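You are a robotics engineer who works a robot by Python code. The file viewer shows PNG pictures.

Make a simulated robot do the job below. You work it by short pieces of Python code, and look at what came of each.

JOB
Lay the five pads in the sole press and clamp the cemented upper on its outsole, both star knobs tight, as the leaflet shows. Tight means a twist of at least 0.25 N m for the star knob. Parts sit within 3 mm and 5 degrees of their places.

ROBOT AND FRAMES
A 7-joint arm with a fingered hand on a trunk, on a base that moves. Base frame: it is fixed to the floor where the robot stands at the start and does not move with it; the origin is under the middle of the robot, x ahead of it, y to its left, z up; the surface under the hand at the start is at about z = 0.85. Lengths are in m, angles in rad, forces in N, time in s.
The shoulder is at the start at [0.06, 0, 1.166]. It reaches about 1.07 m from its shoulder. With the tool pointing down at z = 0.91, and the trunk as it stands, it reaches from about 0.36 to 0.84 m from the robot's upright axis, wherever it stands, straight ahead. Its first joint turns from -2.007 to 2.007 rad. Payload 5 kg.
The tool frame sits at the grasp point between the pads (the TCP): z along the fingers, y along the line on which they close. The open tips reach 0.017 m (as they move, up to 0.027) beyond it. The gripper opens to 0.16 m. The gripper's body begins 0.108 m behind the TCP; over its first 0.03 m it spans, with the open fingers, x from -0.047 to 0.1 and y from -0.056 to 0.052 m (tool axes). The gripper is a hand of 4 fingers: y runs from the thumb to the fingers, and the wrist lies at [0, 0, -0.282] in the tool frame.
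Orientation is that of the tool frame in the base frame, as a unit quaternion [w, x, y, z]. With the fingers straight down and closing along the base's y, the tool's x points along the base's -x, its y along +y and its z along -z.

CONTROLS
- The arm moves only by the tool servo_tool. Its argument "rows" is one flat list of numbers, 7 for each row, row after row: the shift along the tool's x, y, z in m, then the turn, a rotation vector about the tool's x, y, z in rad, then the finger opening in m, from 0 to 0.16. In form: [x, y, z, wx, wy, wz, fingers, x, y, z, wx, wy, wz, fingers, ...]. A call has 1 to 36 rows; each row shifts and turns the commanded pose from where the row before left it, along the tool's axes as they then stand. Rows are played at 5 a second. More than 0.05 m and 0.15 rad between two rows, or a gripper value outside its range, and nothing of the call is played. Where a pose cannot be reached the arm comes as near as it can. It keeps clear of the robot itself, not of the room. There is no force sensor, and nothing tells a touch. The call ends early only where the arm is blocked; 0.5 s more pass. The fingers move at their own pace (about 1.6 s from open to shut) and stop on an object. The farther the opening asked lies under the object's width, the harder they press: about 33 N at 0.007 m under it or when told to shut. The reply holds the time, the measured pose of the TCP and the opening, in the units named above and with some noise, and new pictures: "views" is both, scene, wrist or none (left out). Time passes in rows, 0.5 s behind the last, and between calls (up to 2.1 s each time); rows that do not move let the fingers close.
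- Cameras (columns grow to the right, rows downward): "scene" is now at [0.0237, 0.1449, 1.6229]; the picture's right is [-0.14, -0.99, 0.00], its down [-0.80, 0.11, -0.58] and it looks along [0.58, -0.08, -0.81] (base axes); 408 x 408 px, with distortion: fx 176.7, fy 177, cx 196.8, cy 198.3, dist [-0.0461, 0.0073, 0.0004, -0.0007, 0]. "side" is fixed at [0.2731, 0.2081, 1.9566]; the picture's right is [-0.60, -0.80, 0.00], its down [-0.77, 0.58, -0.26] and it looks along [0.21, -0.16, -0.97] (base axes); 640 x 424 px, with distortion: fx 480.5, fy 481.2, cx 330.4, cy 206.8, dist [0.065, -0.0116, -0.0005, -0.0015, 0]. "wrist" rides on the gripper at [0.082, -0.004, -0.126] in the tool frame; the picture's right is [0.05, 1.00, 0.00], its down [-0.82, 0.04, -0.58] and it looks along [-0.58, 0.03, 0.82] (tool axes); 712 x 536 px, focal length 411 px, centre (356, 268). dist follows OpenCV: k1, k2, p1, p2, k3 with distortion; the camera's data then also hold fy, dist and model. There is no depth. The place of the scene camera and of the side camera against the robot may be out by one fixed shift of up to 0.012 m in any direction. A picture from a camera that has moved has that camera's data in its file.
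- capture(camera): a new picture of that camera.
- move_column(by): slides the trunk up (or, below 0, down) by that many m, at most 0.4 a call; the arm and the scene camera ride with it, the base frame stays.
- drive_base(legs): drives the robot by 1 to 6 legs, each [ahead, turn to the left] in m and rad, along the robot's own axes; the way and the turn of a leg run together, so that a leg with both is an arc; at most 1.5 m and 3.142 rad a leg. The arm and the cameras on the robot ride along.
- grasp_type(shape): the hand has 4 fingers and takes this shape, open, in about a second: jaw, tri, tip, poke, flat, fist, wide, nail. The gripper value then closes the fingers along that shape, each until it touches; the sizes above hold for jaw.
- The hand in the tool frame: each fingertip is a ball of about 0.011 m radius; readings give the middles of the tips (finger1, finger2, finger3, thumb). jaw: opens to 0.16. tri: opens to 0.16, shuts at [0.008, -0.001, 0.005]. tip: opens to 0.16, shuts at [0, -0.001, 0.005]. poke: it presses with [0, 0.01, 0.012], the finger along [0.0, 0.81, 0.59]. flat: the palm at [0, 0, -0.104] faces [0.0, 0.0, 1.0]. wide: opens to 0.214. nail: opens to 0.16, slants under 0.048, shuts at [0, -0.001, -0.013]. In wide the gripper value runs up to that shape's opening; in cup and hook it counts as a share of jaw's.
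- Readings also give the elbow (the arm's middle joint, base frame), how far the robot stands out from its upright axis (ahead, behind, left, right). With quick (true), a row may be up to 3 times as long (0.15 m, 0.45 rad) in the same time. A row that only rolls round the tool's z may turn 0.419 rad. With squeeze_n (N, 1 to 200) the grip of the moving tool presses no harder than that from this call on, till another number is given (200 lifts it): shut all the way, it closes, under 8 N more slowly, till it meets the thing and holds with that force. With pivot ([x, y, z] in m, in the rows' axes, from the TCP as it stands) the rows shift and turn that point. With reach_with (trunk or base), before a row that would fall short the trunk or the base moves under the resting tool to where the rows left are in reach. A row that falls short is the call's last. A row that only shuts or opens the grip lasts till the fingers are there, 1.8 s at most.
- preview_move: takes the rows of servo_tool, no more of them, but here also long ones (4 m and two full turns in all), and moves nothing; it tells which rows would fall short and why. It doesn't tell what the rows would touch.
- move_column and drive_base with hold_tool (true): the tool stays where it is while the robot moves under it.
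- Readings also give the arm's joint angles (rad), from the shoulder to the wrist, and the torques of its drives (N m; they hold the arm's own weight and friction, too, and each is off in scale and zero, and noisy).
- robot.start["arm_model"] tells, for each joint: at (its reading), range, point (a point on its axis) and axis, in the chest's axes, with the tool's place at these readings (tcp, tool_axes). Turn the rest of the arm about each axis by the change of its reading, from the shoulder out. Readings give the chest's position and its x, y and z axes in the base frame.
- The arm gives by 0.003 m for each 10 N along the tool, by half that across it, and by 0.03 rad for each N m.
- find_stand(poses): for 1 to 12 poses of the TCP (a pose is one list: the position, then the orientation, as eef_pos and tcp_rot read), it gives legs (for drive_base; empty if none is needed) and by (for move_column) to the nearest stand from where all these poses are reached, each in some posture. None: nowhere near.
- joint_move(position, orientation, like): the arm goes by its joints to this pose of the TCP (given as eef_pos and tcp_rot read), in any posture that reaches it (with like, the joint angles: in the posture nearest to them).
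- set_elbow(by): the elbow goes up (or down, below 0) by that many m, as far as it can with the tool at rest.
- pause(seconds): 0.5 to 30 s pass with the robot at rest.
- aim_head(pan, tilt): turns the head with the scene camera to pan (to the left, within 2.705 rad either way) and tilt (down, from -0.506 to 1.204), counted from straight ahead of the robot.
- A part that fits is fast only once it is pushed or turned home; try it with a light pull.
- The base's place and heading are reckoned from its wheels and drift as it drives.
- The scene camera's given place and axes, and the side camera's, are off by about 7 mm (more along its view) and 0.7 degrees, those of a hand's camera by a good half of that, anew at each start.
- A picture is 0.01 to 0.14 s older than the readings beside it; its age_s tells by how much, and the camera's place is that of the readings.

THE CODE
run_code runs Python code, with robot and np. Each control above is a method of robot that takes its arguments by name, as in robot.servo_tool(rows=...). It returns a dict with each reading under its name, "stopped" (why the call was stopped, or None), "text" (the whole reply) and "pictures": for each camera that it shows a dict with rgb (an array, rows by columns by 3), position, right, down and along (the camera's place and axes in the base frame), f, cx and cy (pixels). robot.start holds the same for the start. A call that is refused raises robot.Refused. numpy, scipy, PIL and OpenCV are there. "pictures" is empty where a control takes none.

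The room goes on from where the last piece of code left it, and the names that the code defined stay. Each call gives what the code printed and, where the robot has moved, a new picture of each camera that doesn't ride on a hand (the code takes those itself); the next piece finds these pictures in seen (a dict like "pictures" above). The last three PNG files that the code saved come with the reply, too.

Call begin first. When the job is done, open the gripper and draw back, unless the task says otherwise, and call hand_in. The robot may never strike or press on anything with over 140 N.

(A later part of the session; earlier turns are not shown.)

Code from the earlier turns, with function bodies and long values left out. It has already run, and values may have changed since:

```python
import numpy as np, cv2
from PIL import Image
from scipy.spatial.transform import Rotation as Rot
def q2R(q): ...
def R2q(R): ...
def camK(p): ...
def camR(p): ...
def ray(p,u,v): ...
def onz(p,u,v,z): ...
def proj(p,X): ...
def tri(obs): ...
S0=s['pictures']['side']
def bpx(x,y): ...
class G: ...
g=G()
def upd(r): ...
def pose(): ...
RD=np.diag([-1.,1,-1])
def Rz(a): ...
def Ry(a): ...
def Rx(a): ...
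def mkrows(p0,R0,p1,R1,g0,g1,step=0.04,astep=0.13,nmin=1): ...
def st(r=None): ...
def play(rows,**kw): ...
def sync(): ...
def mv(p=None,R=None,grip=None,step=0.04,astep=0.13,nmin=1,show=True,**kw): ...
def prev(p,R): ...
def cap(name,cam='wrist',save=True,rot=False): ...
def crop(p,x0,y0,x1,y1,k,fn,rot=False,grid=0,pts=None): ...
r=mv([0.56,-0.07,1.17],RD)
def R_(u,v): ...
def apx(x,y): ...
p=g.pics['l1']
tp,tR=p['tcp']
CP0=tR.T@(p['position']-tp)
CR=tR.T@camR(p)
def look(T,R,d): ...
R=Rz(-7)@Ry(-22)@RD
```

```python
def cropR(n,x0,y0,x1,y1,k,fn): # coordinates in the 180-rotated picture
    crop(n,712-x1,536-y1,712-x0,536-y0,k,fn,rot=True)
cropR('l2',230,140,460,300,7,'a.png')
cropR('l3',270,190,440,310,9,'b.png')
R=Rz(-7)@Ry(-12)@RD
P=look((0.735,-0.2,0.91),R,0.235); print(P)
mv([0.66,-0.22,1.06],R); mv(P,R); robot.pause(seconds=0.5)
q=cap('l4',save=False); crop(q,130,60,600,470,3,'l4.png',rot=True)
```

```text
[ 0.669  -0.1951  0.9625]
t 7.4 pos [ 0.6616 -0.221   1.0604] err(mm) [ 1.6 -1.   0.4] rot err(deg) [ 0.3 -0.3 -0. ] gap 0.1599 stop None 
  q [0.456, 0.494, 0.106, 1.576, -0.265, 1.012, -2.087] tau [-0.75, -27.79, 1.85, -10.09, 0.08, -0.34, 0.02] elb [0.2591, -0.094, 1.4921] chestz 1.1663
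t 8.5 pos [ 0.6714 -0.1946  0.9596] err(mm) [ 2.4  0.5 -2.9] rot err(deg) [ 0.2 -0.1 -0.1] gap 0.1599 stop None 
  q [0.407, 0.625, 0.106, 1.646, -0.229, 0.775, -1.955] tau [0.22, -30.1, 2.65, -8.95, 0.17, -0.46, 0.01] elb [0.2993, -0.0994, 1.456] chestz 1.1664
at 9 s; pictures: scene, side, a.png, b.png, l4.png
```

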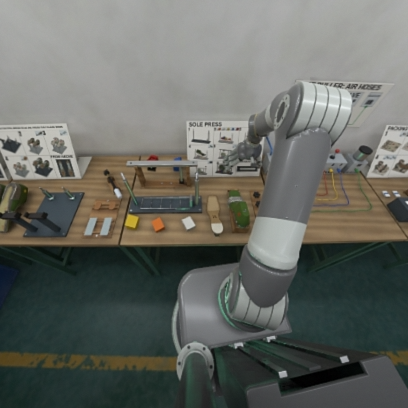

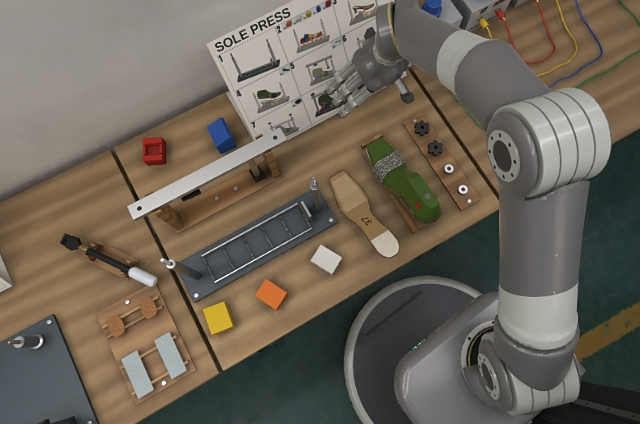

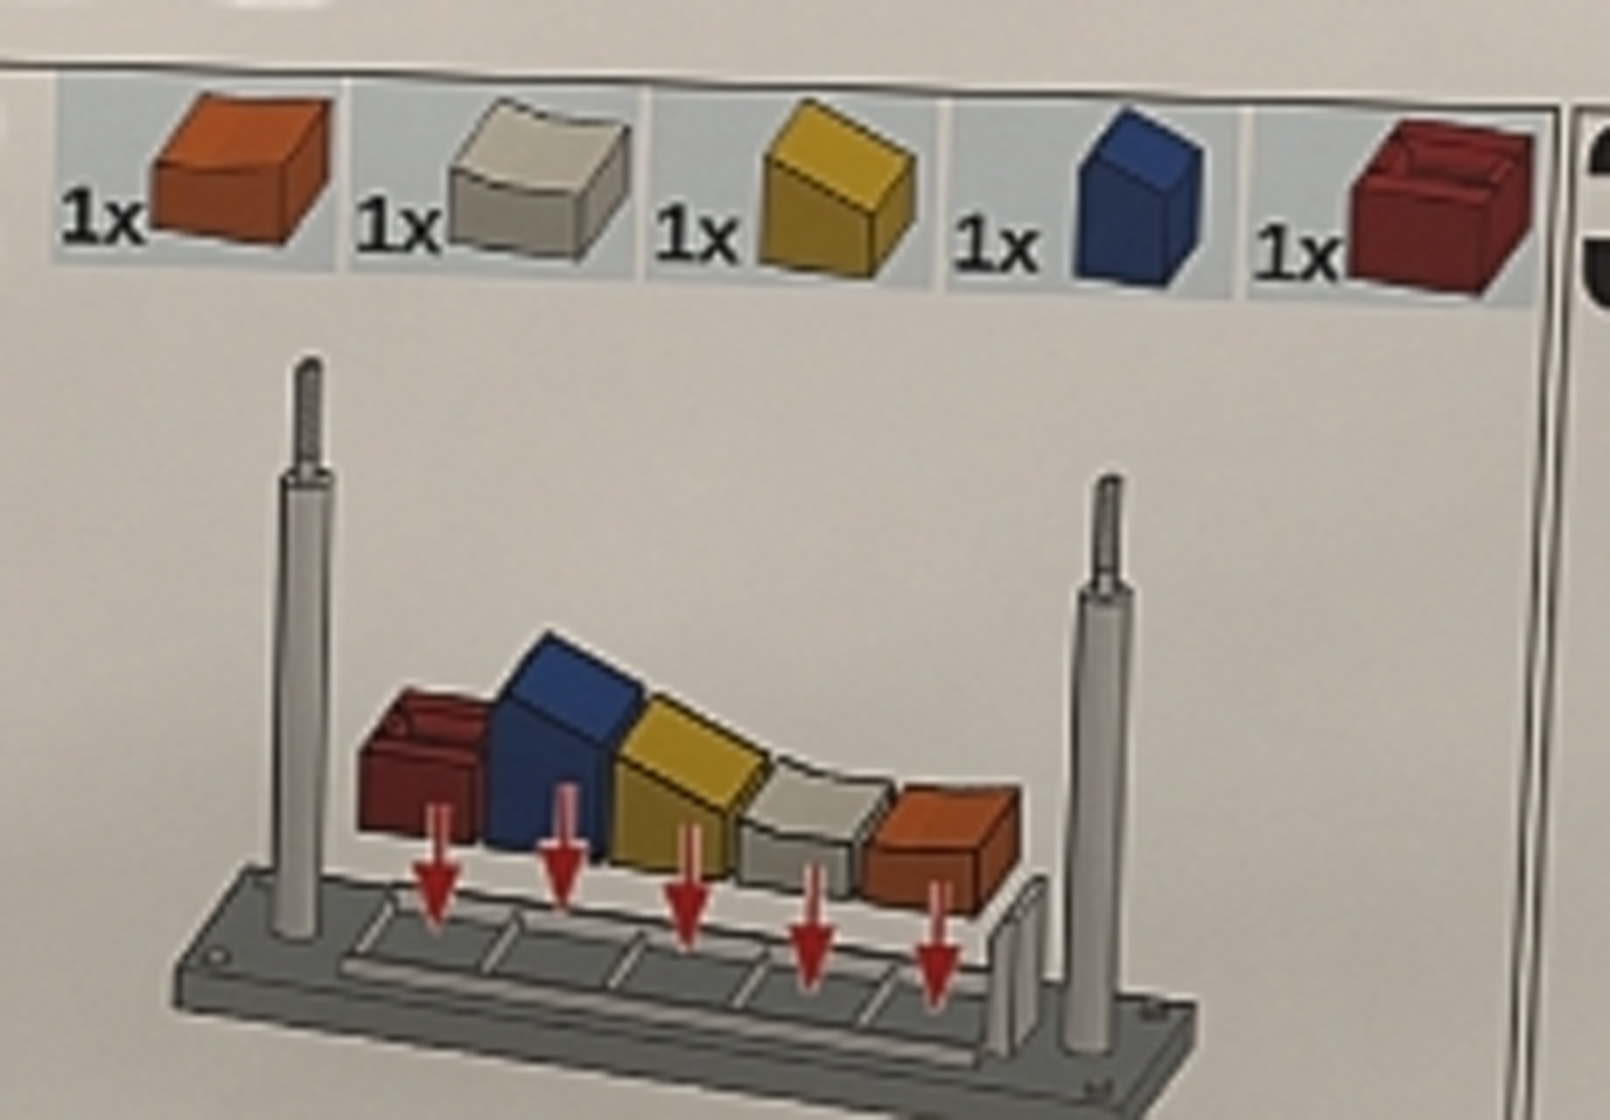

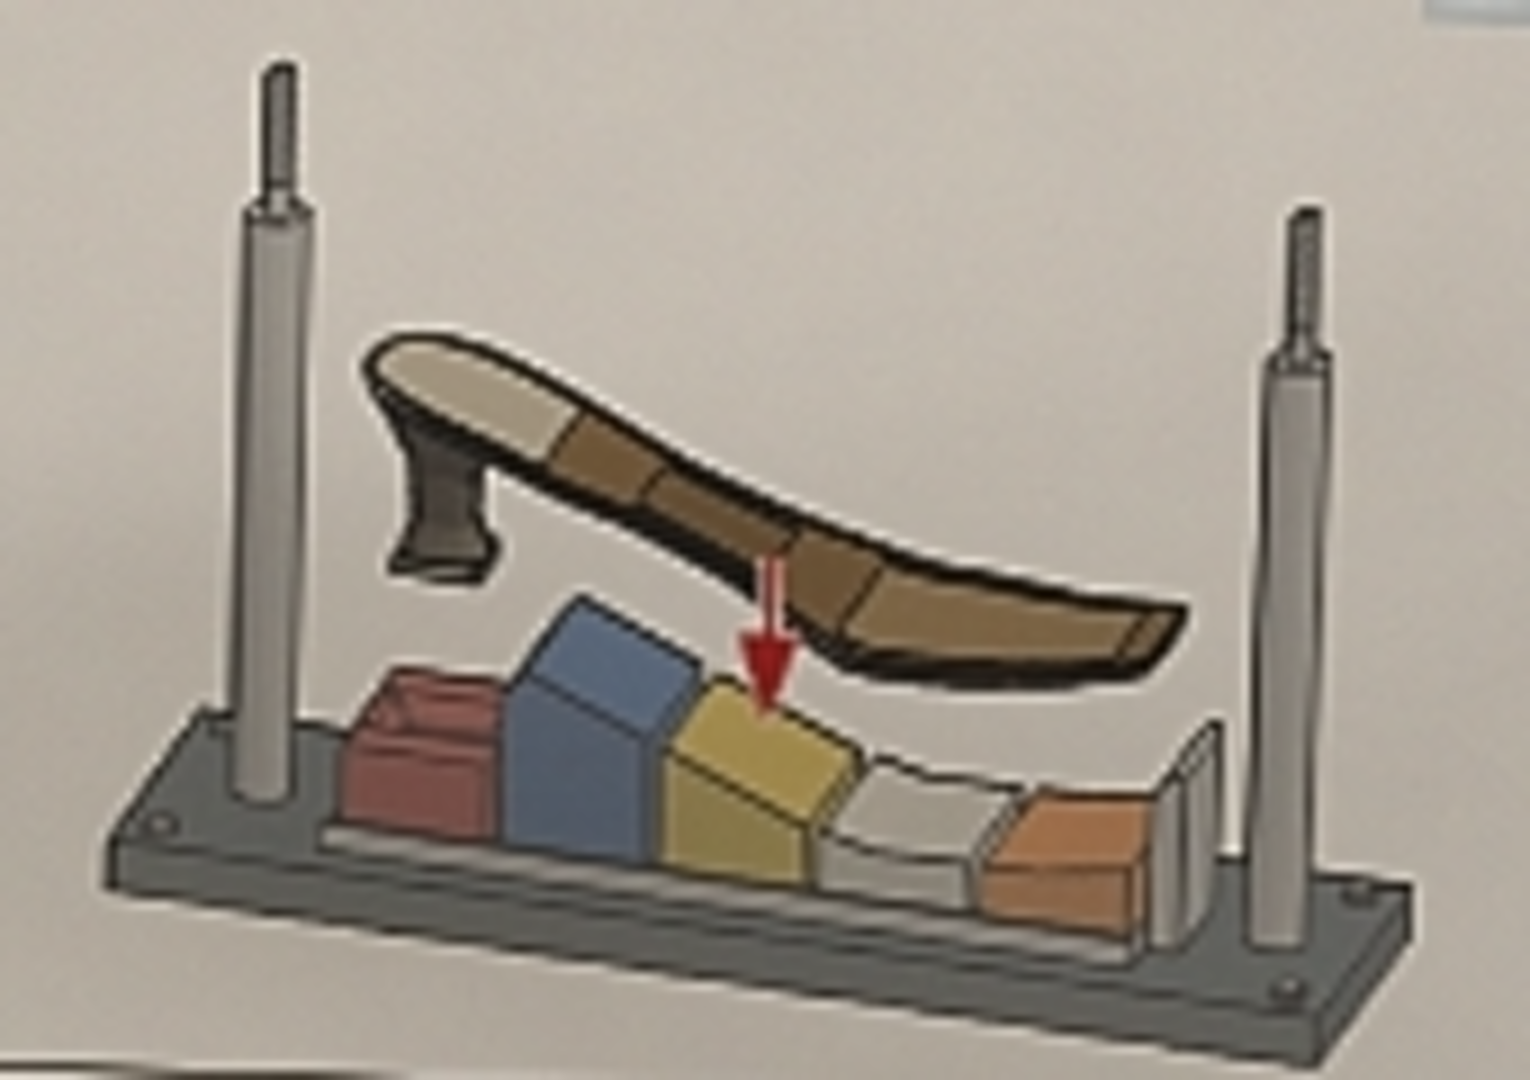

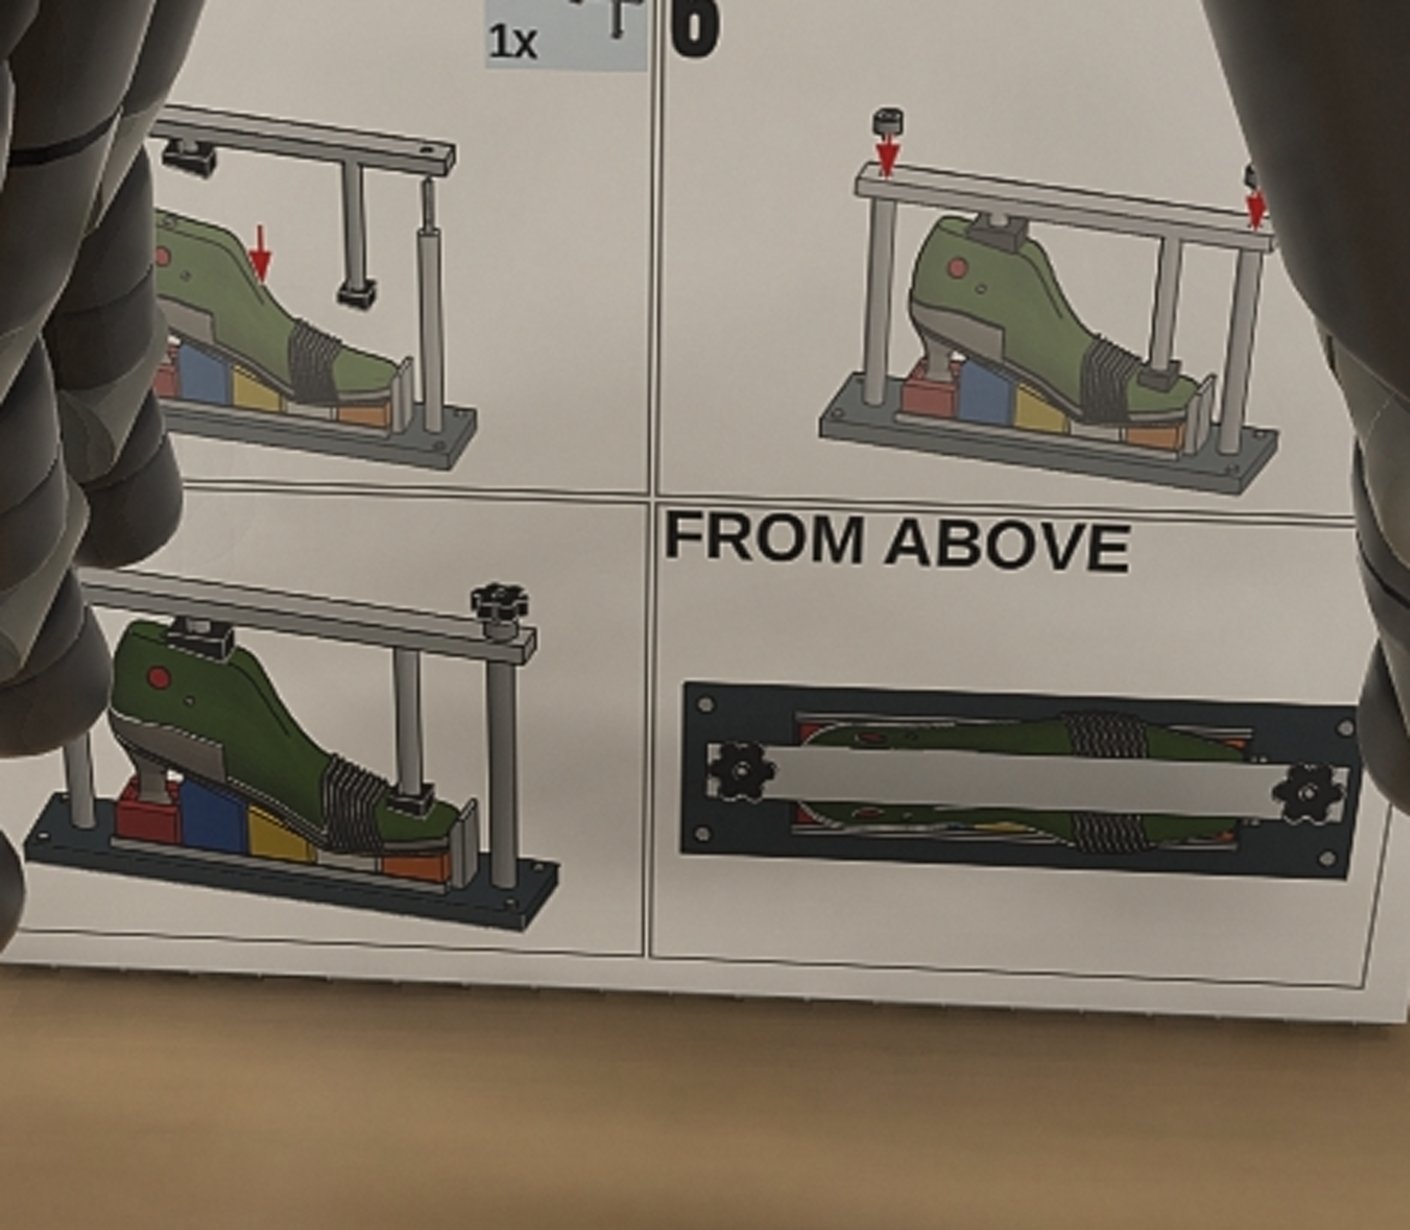

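```python
mv([0.62,-0.2,1.2],RD)
def shot(n,P,R,save=True,rot=False):
    mv(P,R,show=False); upd(robot.pause(seconds=0.6)); st(); return cap(n,save=save,rot=rot)
shot('s1',[0.45,-0.12,1.2],Ry(15)@RD,rot=True)
shot('s2',[0.46,0.15,1.2],Ry(15)@RD,rot=True)
shot('s3',[0.48,0.33,1.2],Ry(15)@RD,rot=True)
```

```text
t 10.8 pos [ 0.6221 -0.2001  1.1987] err(mm) [ 2.1 -0.1 -1.3] rot err(deg) [ 0.3 -0.5  0. ] gap 0.1599 stop None 
  q [0.417, 0.442, 0.106, 1.279, -0.557, 1.702, -2.405] tau [-0.6, -27.45, 1.65, -10.76, -0.01, 0.07, -0.02] elb [0.2457, -0.0786, 1.4985] chestz 1.1663
t 12.8 pos [ 0.4511 -0.1191  1.1998] err(mm) [ 1.1  0.9 -0.2] rot err(deg) [ 0.1  0.1 -0.2] gap 0.1599 stop None 
  q [0.358, 0.138, 0.117, 1.717, -0.67, 1.871, -2.391] tau [-0.14, -19.19, 1.5, -9.83, -0.09, 0.35, 0.01] elb [0.1495, -0.0271, 1.5462] chestz 1.1663
t 15.2 pos [0.4608 0.1505 1.2   ] err(mm) [0.8 0.5 0. ] rot err(deg) [ 0.1  0.1 -0.2] gap 0.1599 stop None 
  q [0.007, 0.187, 0.36, 1.665, -0.571, 1.876, -1.815] tau [-0.35, -19.8, 2.22, -9.89, 0.3, 0.4, 0.03] elb [0.169, 0.0119, 1.5391] chestz 1.1663
t 17.3 pos [0.4797 0.331  1.1999] err(mm) [-0.3  1.  -0.1] rot err(deg) [ 0.1  0.1 -0.2] gap 0.1599 stop None 
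  q [-0.286, 0.468, 0.45, 1.302, -0.67, 1.967, -1.497] tau [-0.07, -26.88, 4.04, -10.06, 0.42, 0.45, -0.02] elb [0.2547, 0.0756, 1.4915] chestz 1.1663
at 17 s; pictures: scene, side, s1.png, s2.png, s3.png
```

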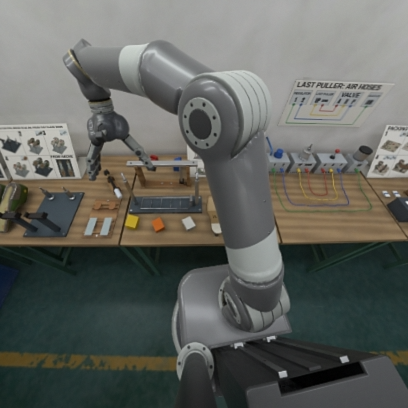

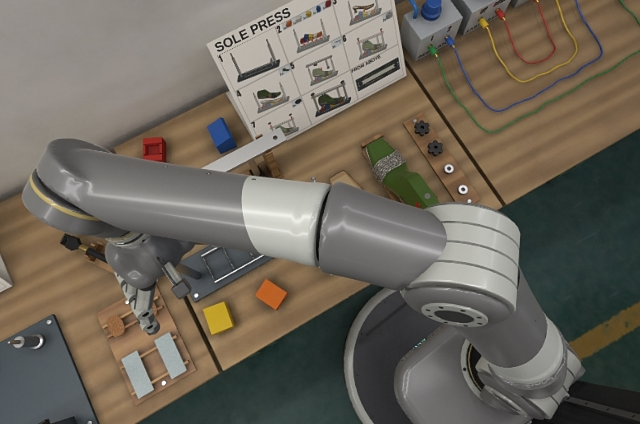

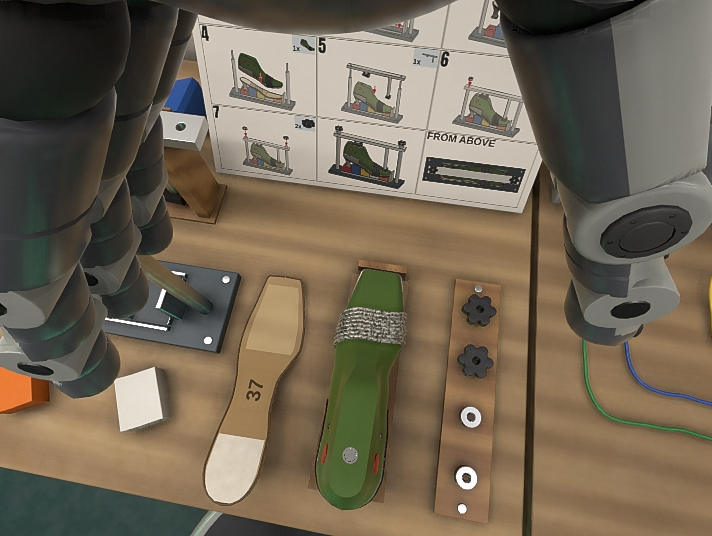

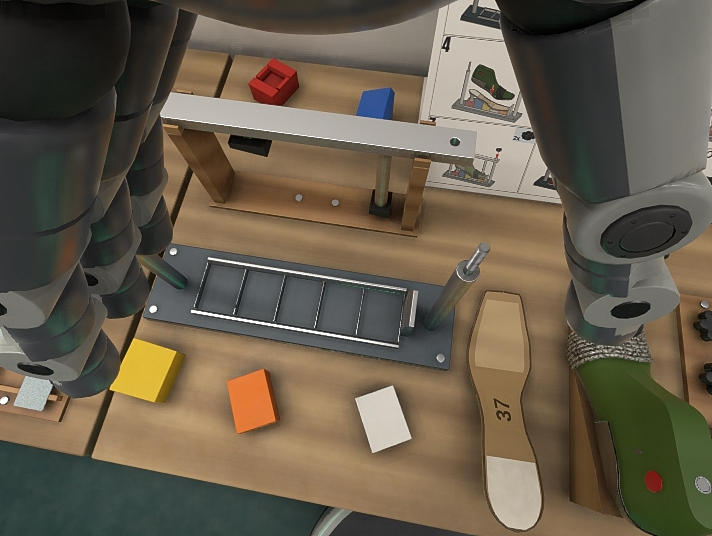

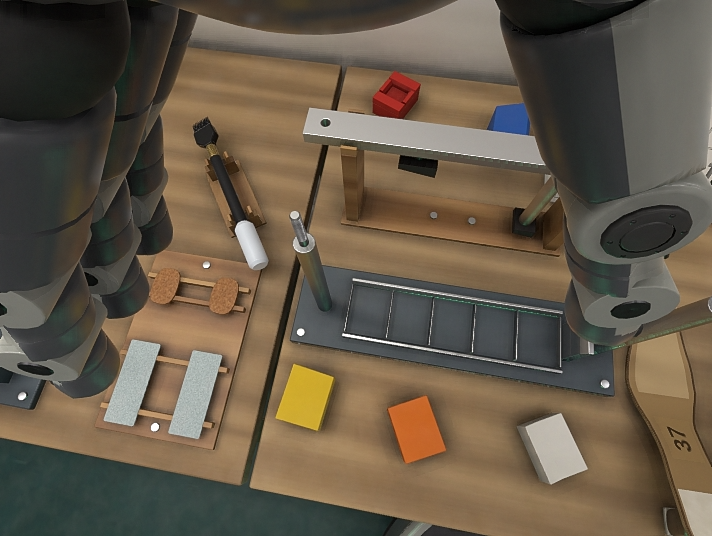

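```python
shot('s4',[0.52,0.30,1.19],Rz(-97)@Ry(12)@RD,rot=True)
shot('s5',[0.58,0.2,1.19],Rz(-187)@Ry(5)@RD,rot=False)
shot('s6',[0.52,0.15,1.19],Rz(-277)@Ry(12)@RD,rot=True)
print(g.r['text'])
```

```text
t 21.2 pos [0.5212 0.3007 1.1901] err(mm) [1.2 0.7 0.1] rot err(deg) [0.1 0.1 0.2] gap 0.1599 stop None 
  q [-0.339, 0.23, 0.178, 1.616, -0.253, 1.395, 0.187] tau [-0.13, -22.44, 1.93, -10.63, 0.28, -0.21, 0.04] elb [0.1777, 0.0512, 1.5357] chestz 1.1663
t 24.8 pos [0.5819 0.1985 1.1901] err(mm) [ 1.9 -1.5  0.1] rot err(deg) [ 0.2 -0.2  0.1] gap 0.1599 stop None 
  q [-0.45, 0.281, -0.082, 1.532, -0.447, 1.485, 1.641] tau [-0.06, -23.99, 0.98, -10.42, -0.12, -0.27, -0.01] elb [0.191, 0.0617, 1.5294] chestz 1.1663
t 28.8 pos [0.5223 0.1513 1.1897] err(mm) [ 2.3  1.3 -0.3] rot err(deg) [ 0.2 -0.  -0.2] gap 0.1599 stop None 
  q [-1.126, 0.314, -0.876, 1.625, -0.452, 1.667, 3.016] tau [-0.23, -18.62, -2.37, -9.8, -0.45, -0.16, -0.02] elb [0.1492, 0.1162, 1.528] chestz 1.1668
time_s: 28.8
eef_pos: [0.5223, 0.1513, 1.1897]
tcp_rot: [-0.077, -0.658, 0.746, -0.068]
finger_gap: 0.1599
shape: jaw
fingertips: [[0.0303, 0.091, 0.0057], [0.0, 0.0899, 0.0061], [-0.0296, 0.09, 0.0059], [-0.0006, -0.0918, 0.0041]]
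joint angles: [-1.126, 0.314, -0.876, 1.625, -0.452, 1.667, 3.016]
joint torques: [-0.23, -18.62, -2.37, -9.8, -0.45, -0.16, -0.02]
elbow: [0.1492, 0.1162, 1.528]
trunk travel left (down, up): [-0.775, 0.215]
robot x, y, heading: [0.001, -0.0002, -0.003]
stands out: [0.631, 0.302, 0.345, 0.345]
chest position: [0.0, 0.0002, 1.1668]
chest axes: [[1.0, 0.0, 0.0], [0.0, 1.0, -0.0002], [0.0, 0.0002, 1.0]]
head pan, tilt: [-0.14, 0.948]
at 29 s; pictures: scene, side, s4.png, s5.png, s6.png
```

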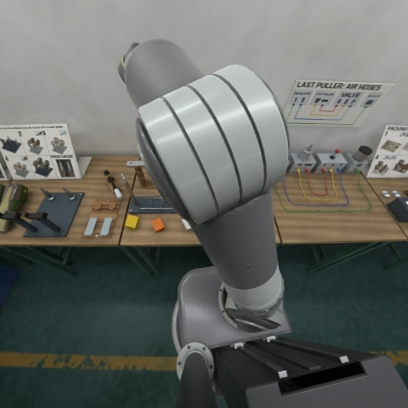

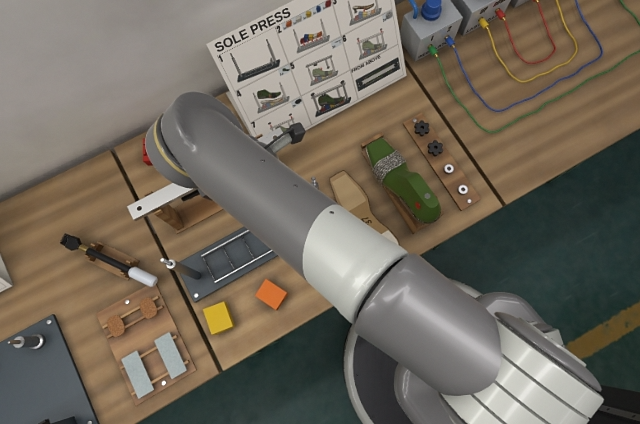

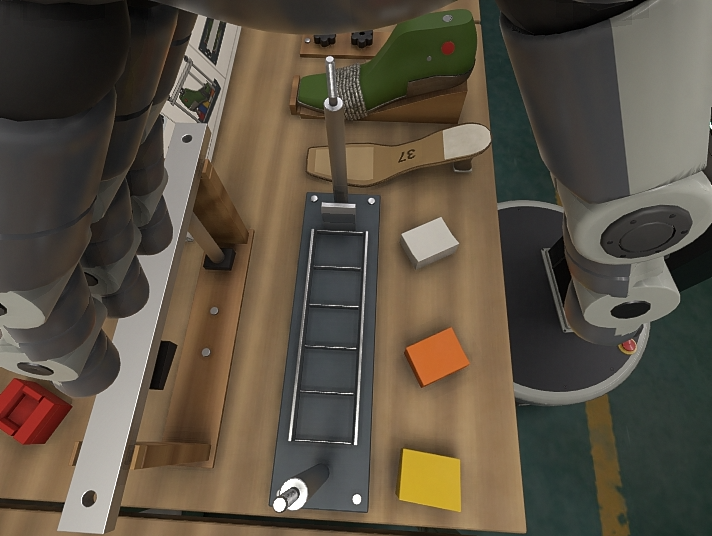

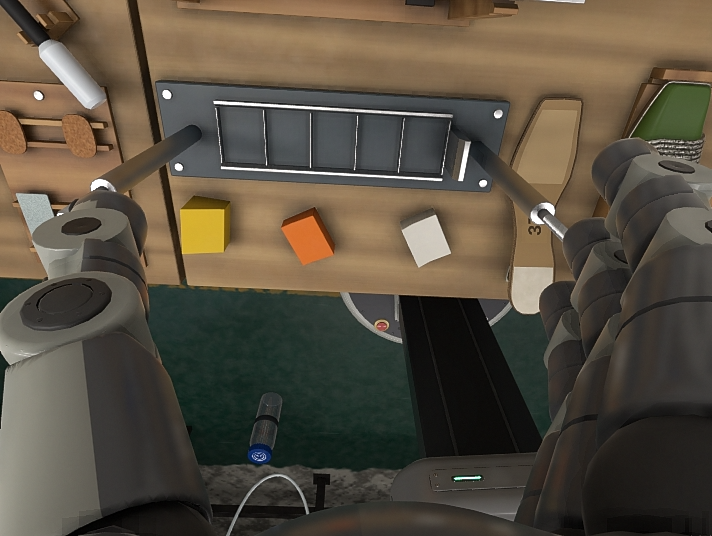

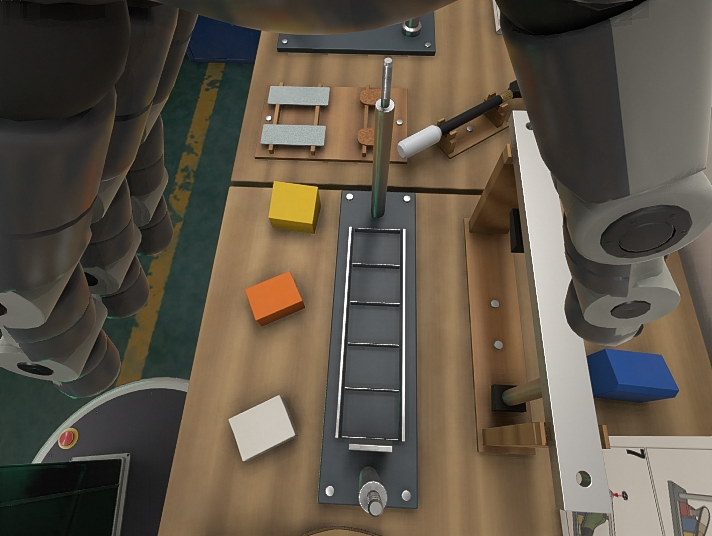

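```python
from scipy.optimize import least_squares
from scipy import ndimage as ndi
def blob(n,u,v,r=9,dark=False):
    im=g.pics[n]['rgb'].astype(float); u0,v0=int(round(u)),int(round(v))
    w=im[v0-r:v0+r+1,u0-r:u0+r+1,2]
    w=cv2.resize(w,None,fx=4,fy=4,interpolation=cv2.INTER_LINEAR)
    if dark: w=-w
    bg=np.median(np.r_[w[0],w[-1],w[:,0],w[:,-1]]); c=w[4*r-6:4*r+10,4*r-6:4*r+10].mean()
    m=w>(bg+0.45*(c-bg)); L,_=ndi.label(m); l=L[4*r+2,4*r+2]
    if l==0: return u,v
    ys,xs=np.nonzero(ndi.binary_fill_holes(L==l))
    return u0-r+(xs.mean()+.5)/4-.5, v0-r+(ys.mean()+.5)/4-.5
raw={'s1':dict(C=(226,279),D=(207,340),G=(478,289),H=(462,509)),
's2':dict(A=(153,309),B=(173,251),D=(440,358),E=(299,198),F=(335,202)),
's3':dict(A=(300,332),D=(604,384),E=(433,215),F=(472,220),I=(206,265),J=(155,427)),
's4':dict(A=(357,499),C=(314,198),D=(371,200),E=(205,352),F=(214,310),G=(307,40)),
's5':dict(B=(167,94),A=(178,167),C=(499,114),D=(483,183),I=(38,95)),
's6':dict(A=(349,197),B=(407,198),C=(406,495),D=(330,490),E=(494,303),F=(498,344),I=(399,122),J=(268,118)),
'l1':dict(C=(233,448),G=(550,464),F=(139,329))}
OBS=[]
for n,d in raw.items():
    for k,(u,v) in d.items():
        if n!='s5': u,v=R_(u,v)
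        uu,vv=blob(n,u,v); OBS.append((n,k,uu,vv))
        if abs(uu-u)+abs(vv-v)>2: print('far',n,k,u,v,uu,vv)
man={'s2':dict(PR=(484,247),bR=(455,142)),'s3':dict(PL=(295,214),bL=(325,122)),'s4':dict(PR=(329,59),PL=(279,504),bL=(90,498),bR=(187,138)),'s6':dict(PL=(388,61),PR=(376,508),bR=(584,479)),'l1':dict(PR=(57,426),bR=(201,271)),'s1':dict(bR=(181,127))}
for n,d in man.items():
    for k,(u,v) in d.items(): OBS.append((n,k,*R_(u,v)))
def corr(p,x):
    q=dict(p); Rc=camR(p); U,_,Vt=np.linalg.svd(Rc); Rc=U@Vt
    q['position']=p['position']+Rc@x[:3]; Rn=Rc@Rot.from_rotvec(x[3:6]).as_matrix()
    q['right'],q['down'],q['along']=Rn.T
    if len(x)>6: q['f']=p['f']*(1+x[6])
    return q
def BA(OBS,usef=False):
    keys=sorted({o[1] for o in OBS}); X0=[tri([(g.pics[n],u,v) for n,k,u,v in OBS if k==kk])[0] if sum(o[1]==kk for o in OBS)>1 else None for kk in keys]
    keys=[k for k,x in zip(keys,X0) if x is not None]; X0=[x for x in X0 if x is not None]; O=[o for o in OBS if o[1] in keys]
    m=7 if usef else 6
    def f(z):
        X=z[m:].reshape(-1,3); C={n:corr(g.pics[n],z[:m]) for n in {o[0] for o in O}}
        return np.r_[np.concatenate([proj(C[n],X[keys.index(k)])[0]-[u,v] for n,k,u,v in O]),z[:3]/0.008,z[3:6]/0.015]
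    z0=np.r_[np.zeros(m),np.ravel(X0)]; print('rms0',np.sqrt(np.mean(f(z0)**2)))
    s=least_squares(f,z0,x_scale=0.001); print('rms',np.sqrt(np.mean(s.fun**2)),'x',s.x[:m])
    cov=np.linalg.inv(s.jac.T@s.jac)*np.mean(s.fun**2); print('sd',np.sqrt(np.diag(cov))[:m])
    for o,e in zip(O,s.fun[:-6].reshape(-1,2)): print(o[0],o[1],e.round(1),end='; ')
    print()
    return s.x[:m],dict(zip(keys,s.x[m:].reshape(-1,3)))
XC,PT=BA(OBS)
for k,v in PT.items(): print(k,v)
x2,_=BA(OBS,True)
```

```text
rms0 1.5268227544162292
rms 0.6105876860624782 x [-0.0013  0.0039  0.0006  0.0034  0.0015  0.0025]
sd [0.0003 0.0007 0.0012 0.0011 0.0008 0.0009]
s1 C [ 0.7 -0.3]; s1 D [-0. -1.]; s1 G [ 0.2 -0.7]; s2 A [-0.   0.5]; s2 B [0.2 0.3]; s2 D [0. 1.]; s2 E [-0.3  0.8]; s2 F [0.3 0.9]; s3 A [-0.9 -0.3]; s3 D [-1.1 -0.1]; s3 E [-0.8 -0.3]; s3 F [-1.1  0.2]; s3 I [-0.3 -0.2]; s3 J [0. 0.]; s4 A [-0.  -0.6]; s4 C [ 0.6 -0.2]; s4 D [ 0.4 -1.1]; s4 E [ 0.1 -0.8]; s4 F [ 0.  -0.6]; s4 G [0.6 0.2]; s5 B [ 0.4 -0.5]; s5 A [ 0.3 -0.5]; s5 C [ 0.6 -0.2]; s5 D [ 0.2 -0.4]; s5 I [ 0.2 -0.7]; s6 A [0.8 0.5]; s6 B [0.9 0.4]; s6 C [0.4 0.3]; s6 D [0.5 0.5]; s6 E [ 0.5 -0. ]; s6 F [0.6 0.7]; s6 I [0.7 0.8]; s6 J [ 0. -0.]; l1 C [-0.5 -0.1]; l1 G [-0.1  0.2]; l1 F [-0.6 -0.6]; s2 PR [-0.8  1.5]; s2 bR [-0.3  1.6]; s3 PL [-1.4 -0.7]; s3 bL [-1.1  0.3]; s4 PR [-0.8 -0.7]; s4 PL [ 0.2 -0.7]; s4 bL [-0.3 -0.7]; s4 bR [ 0.  -0.5]; s6 PL [-0.2  0.5]; s6 PR [1.8 0.5]; s6 bR [ 0.8 -0.1]; l1 PR [-0.5  0.9]; l1 bR [-0.9 -0.5]; s1 bR [0.9 0.2]; 
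A [0.5304 0.4036 0.8657]
B [0.6059 0.3942 0.8654]
C [0.5624 0.05   0.8684]
D [0.4869 0.0595 0.866 ]
E [0.6957 0.243  0.8549]
F [0.6885 0.1935 0.8575]
G [ 0.5651 -0.2594  0.8608]
I [0.6136 0.5347 0.8552]
J [0.4191 0.5625 0.85  ]
PL [0.5665 0.3774 1.0949]
PR [0.5263 0.0702 1.0973]
bL [0.7084 0.3737 1.0172]
bR [0.6722 0.0658 1.0132]
rms0 1.5268227544162292
rms 0.579789688850995 x [-0.0011  0.0031  0.0031  0.0014  0.0011  0.0025 -0.0078]
sd [0.0003 0.0007 0.0013 0.0012 0.0008 0.0008 0.0023]
s1 C [ 0.5 -0.3]; s1 D [-0.2 -0.9]; s1 G [ 0.5 -0.6]; s2 A [-0.1  0.6]; s2 B [-0.   0.4]; s2 D [0.  1.1]; s2 E [-0.4  0.7]; s2 F [0.2 0.8]; s3 A [-0.7 -0.2]; s3 D [-1.   0.1]; s3 E [-0.5 -0.3]; s3 F [-0.9  0.1]; s3 I [-0.3 -0. ]; s3 J [0.  0.1]; s4 A [ 0.  -0.7]; s4 C [ 0.5 -0.3]; s4 D [ 0.4 -1.1]; s4 E [ 0.2 -0.6]; s4 F [-0.  -0.3]; s4 G [0.3 0. ]; s5 B [ 0.3 -0.5]; s5 A [ 0.4 -0.3]; s5 C [0.7 0.1]; s5 D [ 0.2 -0.1]; s5 I [-0.  -0.5]; s6 A [0.8 0.3]; s6 B [1.  0.3]; s6 C [0.5 0.4]; s6 D [0.6 0.4]; s6 E [0.6 0.1]; s6 F [0.7 0.8]; s6 I [0.8 0.4]; s6 J [ 0.1 -0.1]; l1 C [-0.5  0.2]; l1 G [-0.4  0.3]; l1 F [-0.8 -0.3]; s2 PR [-0.9  1.6]; s2 bR [-0.1  1.4]; s3 PL [-1.5 -0.5]; s3 bL [-1.   0.3]; s4 PR [-0.8 -1.3]; s4 PL [ 0.2 -0.8]; s4 bL [-0.2 -0.6]; s4 bR [-0.3 -0.5]; s6 PL [0.1 0.3]; s6 PR [ 1.4 -0. ]; s6 bR [ 0.5 -0.1]; l1 PR [-0.1  0.6]; l1 bR [-0.8 -0.2]; s1 bR [ 0.7 -0. ];
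at 29 s; pictures: none, as the robot has not moved
```

```python
def C(n): return corr(g.pics[n],XC) if 'dist' not in g.pics[n] else g.pics[n]
PO=np.array([0.5464,0.2250,0]); PA=-7.25
PRm=Rz(PA)@np.array([[0,-1,0],[1,0,0],[0,0,1.]]).T   # columns: u (toe dir), v (away), z
print(PRm)
def W(u,v,z): return PO+PRm@np.array([u,v,z])
def UV(X): return PRm.T@(np.array(X)-PO)
def ortho(n,z,u0,u1,v0,v1,k=4000,grid=0.01,lab=2):
    p=C(n); us=np.arange(u0,u1,1/k); vs=np.arange(v1,v0,-1/k); U,V=np.meshgrid(us,vs)
    X=PO+np.stack([U,V,np.full_like(U,z)],-1)@PRm.T
    if 'dist' in p: uv=proj(p,X.reshape(-1,3)).reshape(*U.shape,2)
    else:
        Xc=(X-p['position'])@camR(p); uv=Xc[...,:2]/Xc[...,2:]*p['f']+[p['cx'],p['cy']]
    im=cv2.remap(p['rgb'],uv[...,0].astype('f4'),uv[...,1].astype('f4'),cv2.INTER_CUBIC)
    if grid:
        for i in range(int(np.ceil(u0/grid)),int(u1/grid)+1):
            x=int(round((i*grid-u0)*k))
            if i%lab==0: cv2.putText(im,str(int(round(i*grid*1000))),(x-12,12),0,.4,(0,255,255),1)
            for j in range(int(np.ceil(v0/grid)),int(v1/grid)+1):
                y=int(round((v1-j*grid)*k)); cv2.circle(im,(x,y),1,(0,255,255),-1)
        for j in range(int(np.ceil(v0/grid)),int(v1/grid)+1):
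            if j%lab==0: cv2.putText(im,str(int(round(j*grid*1000))),(0,int((v1-j*grid)*k)+4),0,.4,(0,255,255),1)
    return im
def sv(im,fn): Image.fromarray(im).save(fn)
for k,v in PT.items(): print(k,UV(v))
sv(np.vstack([ortho(n,0.868,-0.2,0.2,-0.05,0.05) for n in ['s4','s6','s5']]),'a.png')
sv(np.vstack([ortho(n,0.868,-0.2,0.2,-0.05,0.05) for n in ['s2','s3']]),'b.png')
```

```text
[[-0.1262  0.992   0.    ]
 [-0.992  -0.1262  0.    ]
 [ 0.      0.      1.    ]]
A [-0.1752 -0.0384  0.8657]
B [-0.1754  0.0377  0.8654]
C [0.1716 0.0379 0.8684]
D [ 0.1717 -0.0381  0.866 ]
E [-0.0367  0.1458  0.8549]
F [0.0133 0.145  0.8575]
G [0.4782 0.0796 0.8608]
I [-0.3157  0.0276  0.8552]
J [-0.3187 -0.1689  0.85  ]
PL [-0.1537  0.0007  1.0949]
PR [ 0.1561 -0.0004  1.0973]
bL [-0.168   0.142   1.0172]
bR [0.142  0.1449 1.0132]
at 29 s; pictures: a.png, b.png
```

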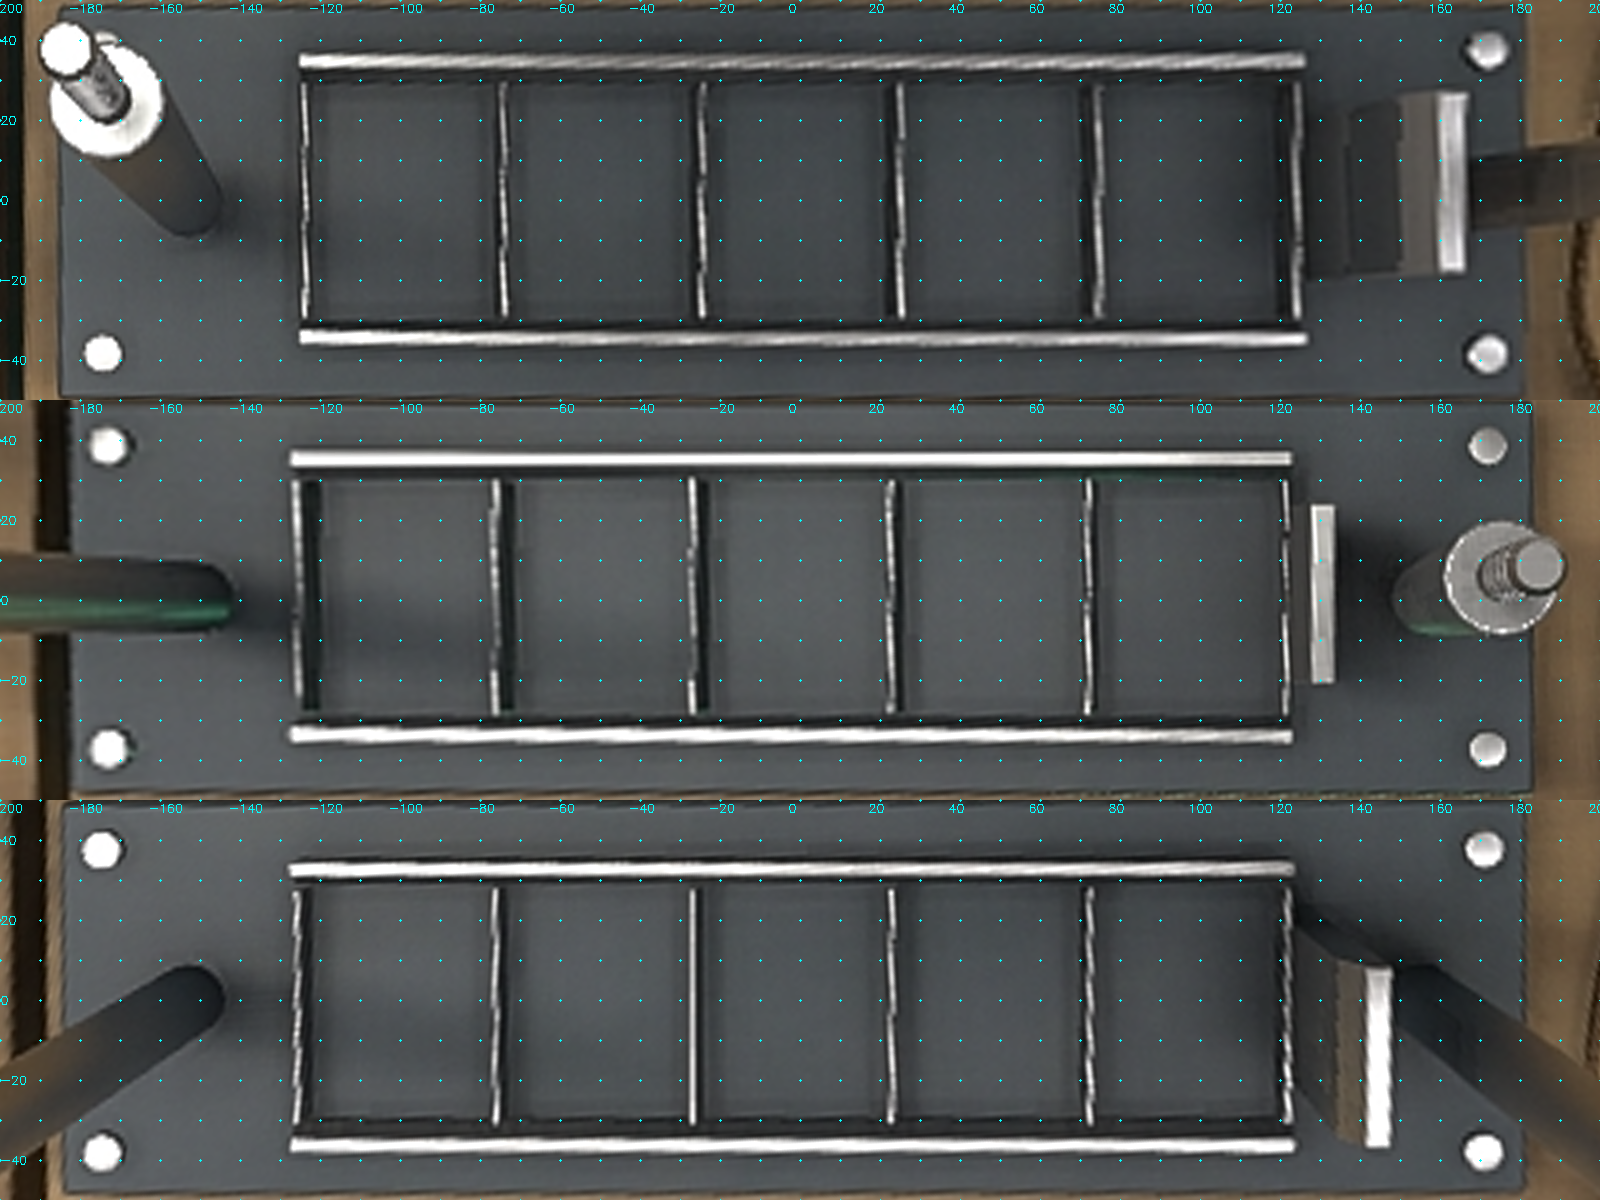

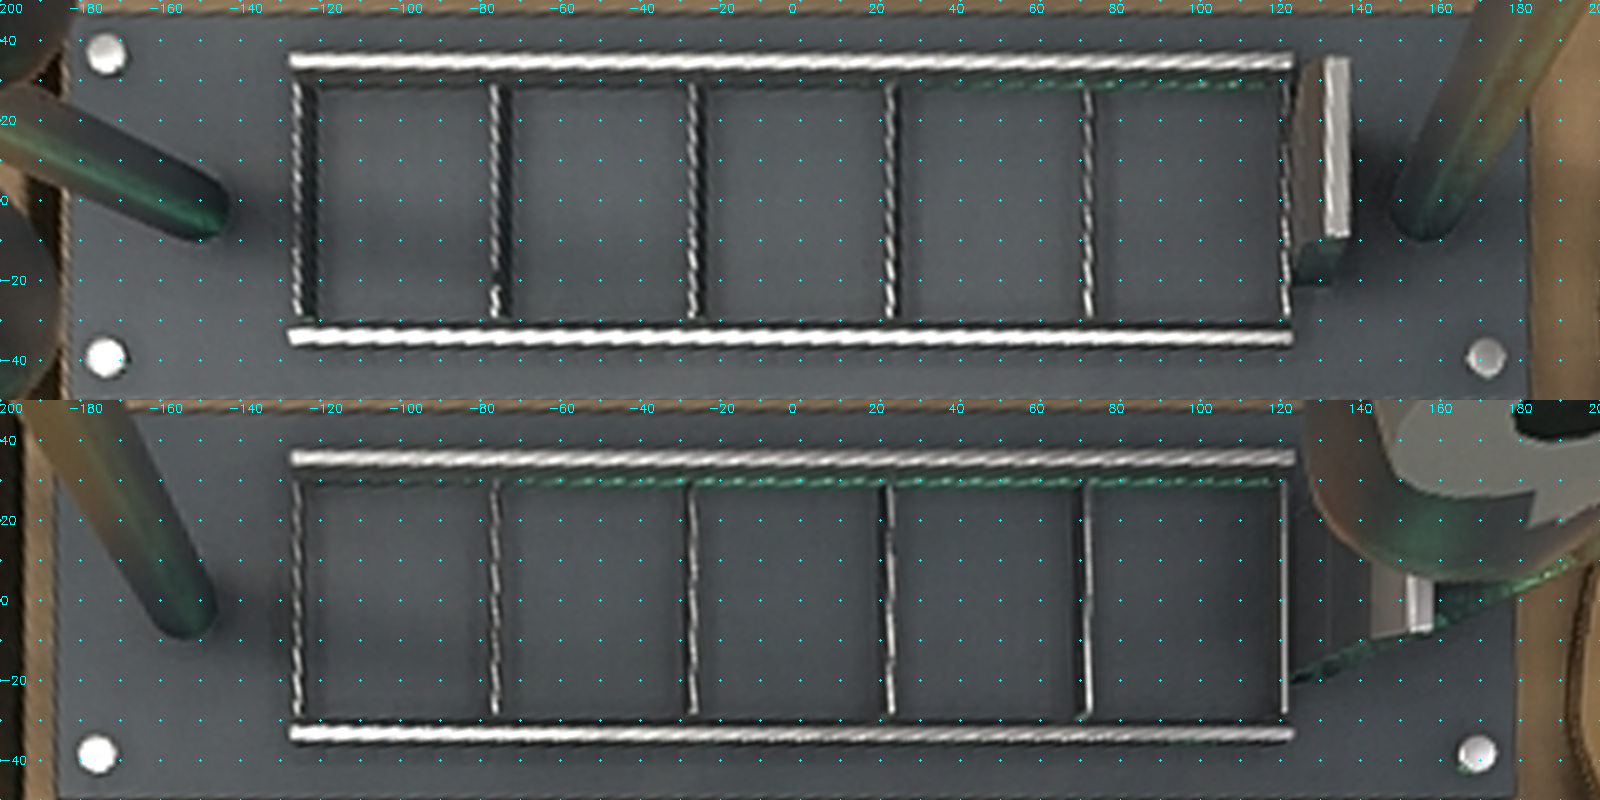

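```python
mv([0.45,0.2,1.2],Rz(-187)@RD,show=False)
mv([0.42,0.2,1.19],Rz(-97)@RD,show=False)
shot('p1',[0.40,0.2,1.0],Rz(-97)@RD,save=False)
shot('p2',[0.41,0.33,1.0],Rz(-97)@RD,save=False)
shot('p3',[0.41,0.25,1.0],Rz(-7)@RD,save=False)
for n in ['p1','p2','p3']: sv(cv2.resize(g.pics[n]['rgb'][::-1,::-1],None,fx=1.5,fy=1.5,interpolation=cv2.INTER_CUBIC),n+'.png')
```

```text
t 36.9 pos [0.4004 0.1981 1.0003] err(mm) [ 0.4 -1.9  0.3] rot err(deg) [ 0.2 -0.1 -0.1] gap 0.1599 stop None 
  q [-1.154, 0.19, -0.667, 2.238, -0.061, 0.883, 0.262] tau [0.01, -15.91, -0.3, -7.67, -0.01, -0.11, 0.02] elb [0.1227, 0.087, 1.5408] chestz 1.1656
t 38.8 pos [0.4103 0.3301 0.9998] err(mm) [ 0.3  0.1 -0.2] rot err(deg) [ 0.2 -0.1 -0.1] gap 0.1599 stop None 
  q [-1.222, 0.382, -0.545, 1.981, -0.002, 0.986, 0.394] tau [-0.2, -22.22, -1.71, -8.17, -0.03, -0.16, 0.04] elb [0.1368, 0.1583, 1.5109] chestz 1.1656
t 42.4 pos [0.4115 0.2498 0.9995] err(mm) [ 1.5 -0.2 -0.5] rot err(deg) [-0.  -0.2 -0.2] gap 0.1599 stop None 
  q [-0.876, 0.237, -0.284, 2.133, -0.147, 0.908, -1.15] tau [-0.42, -19.31, 0.39, -8.01, 0.06, -0.05, 0.07] elb [0.1467, 0.0915, 1.5327] chestz 1.1651
at 42 s; pictures: scene, side, p1.png, p2.png, p3.png
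```

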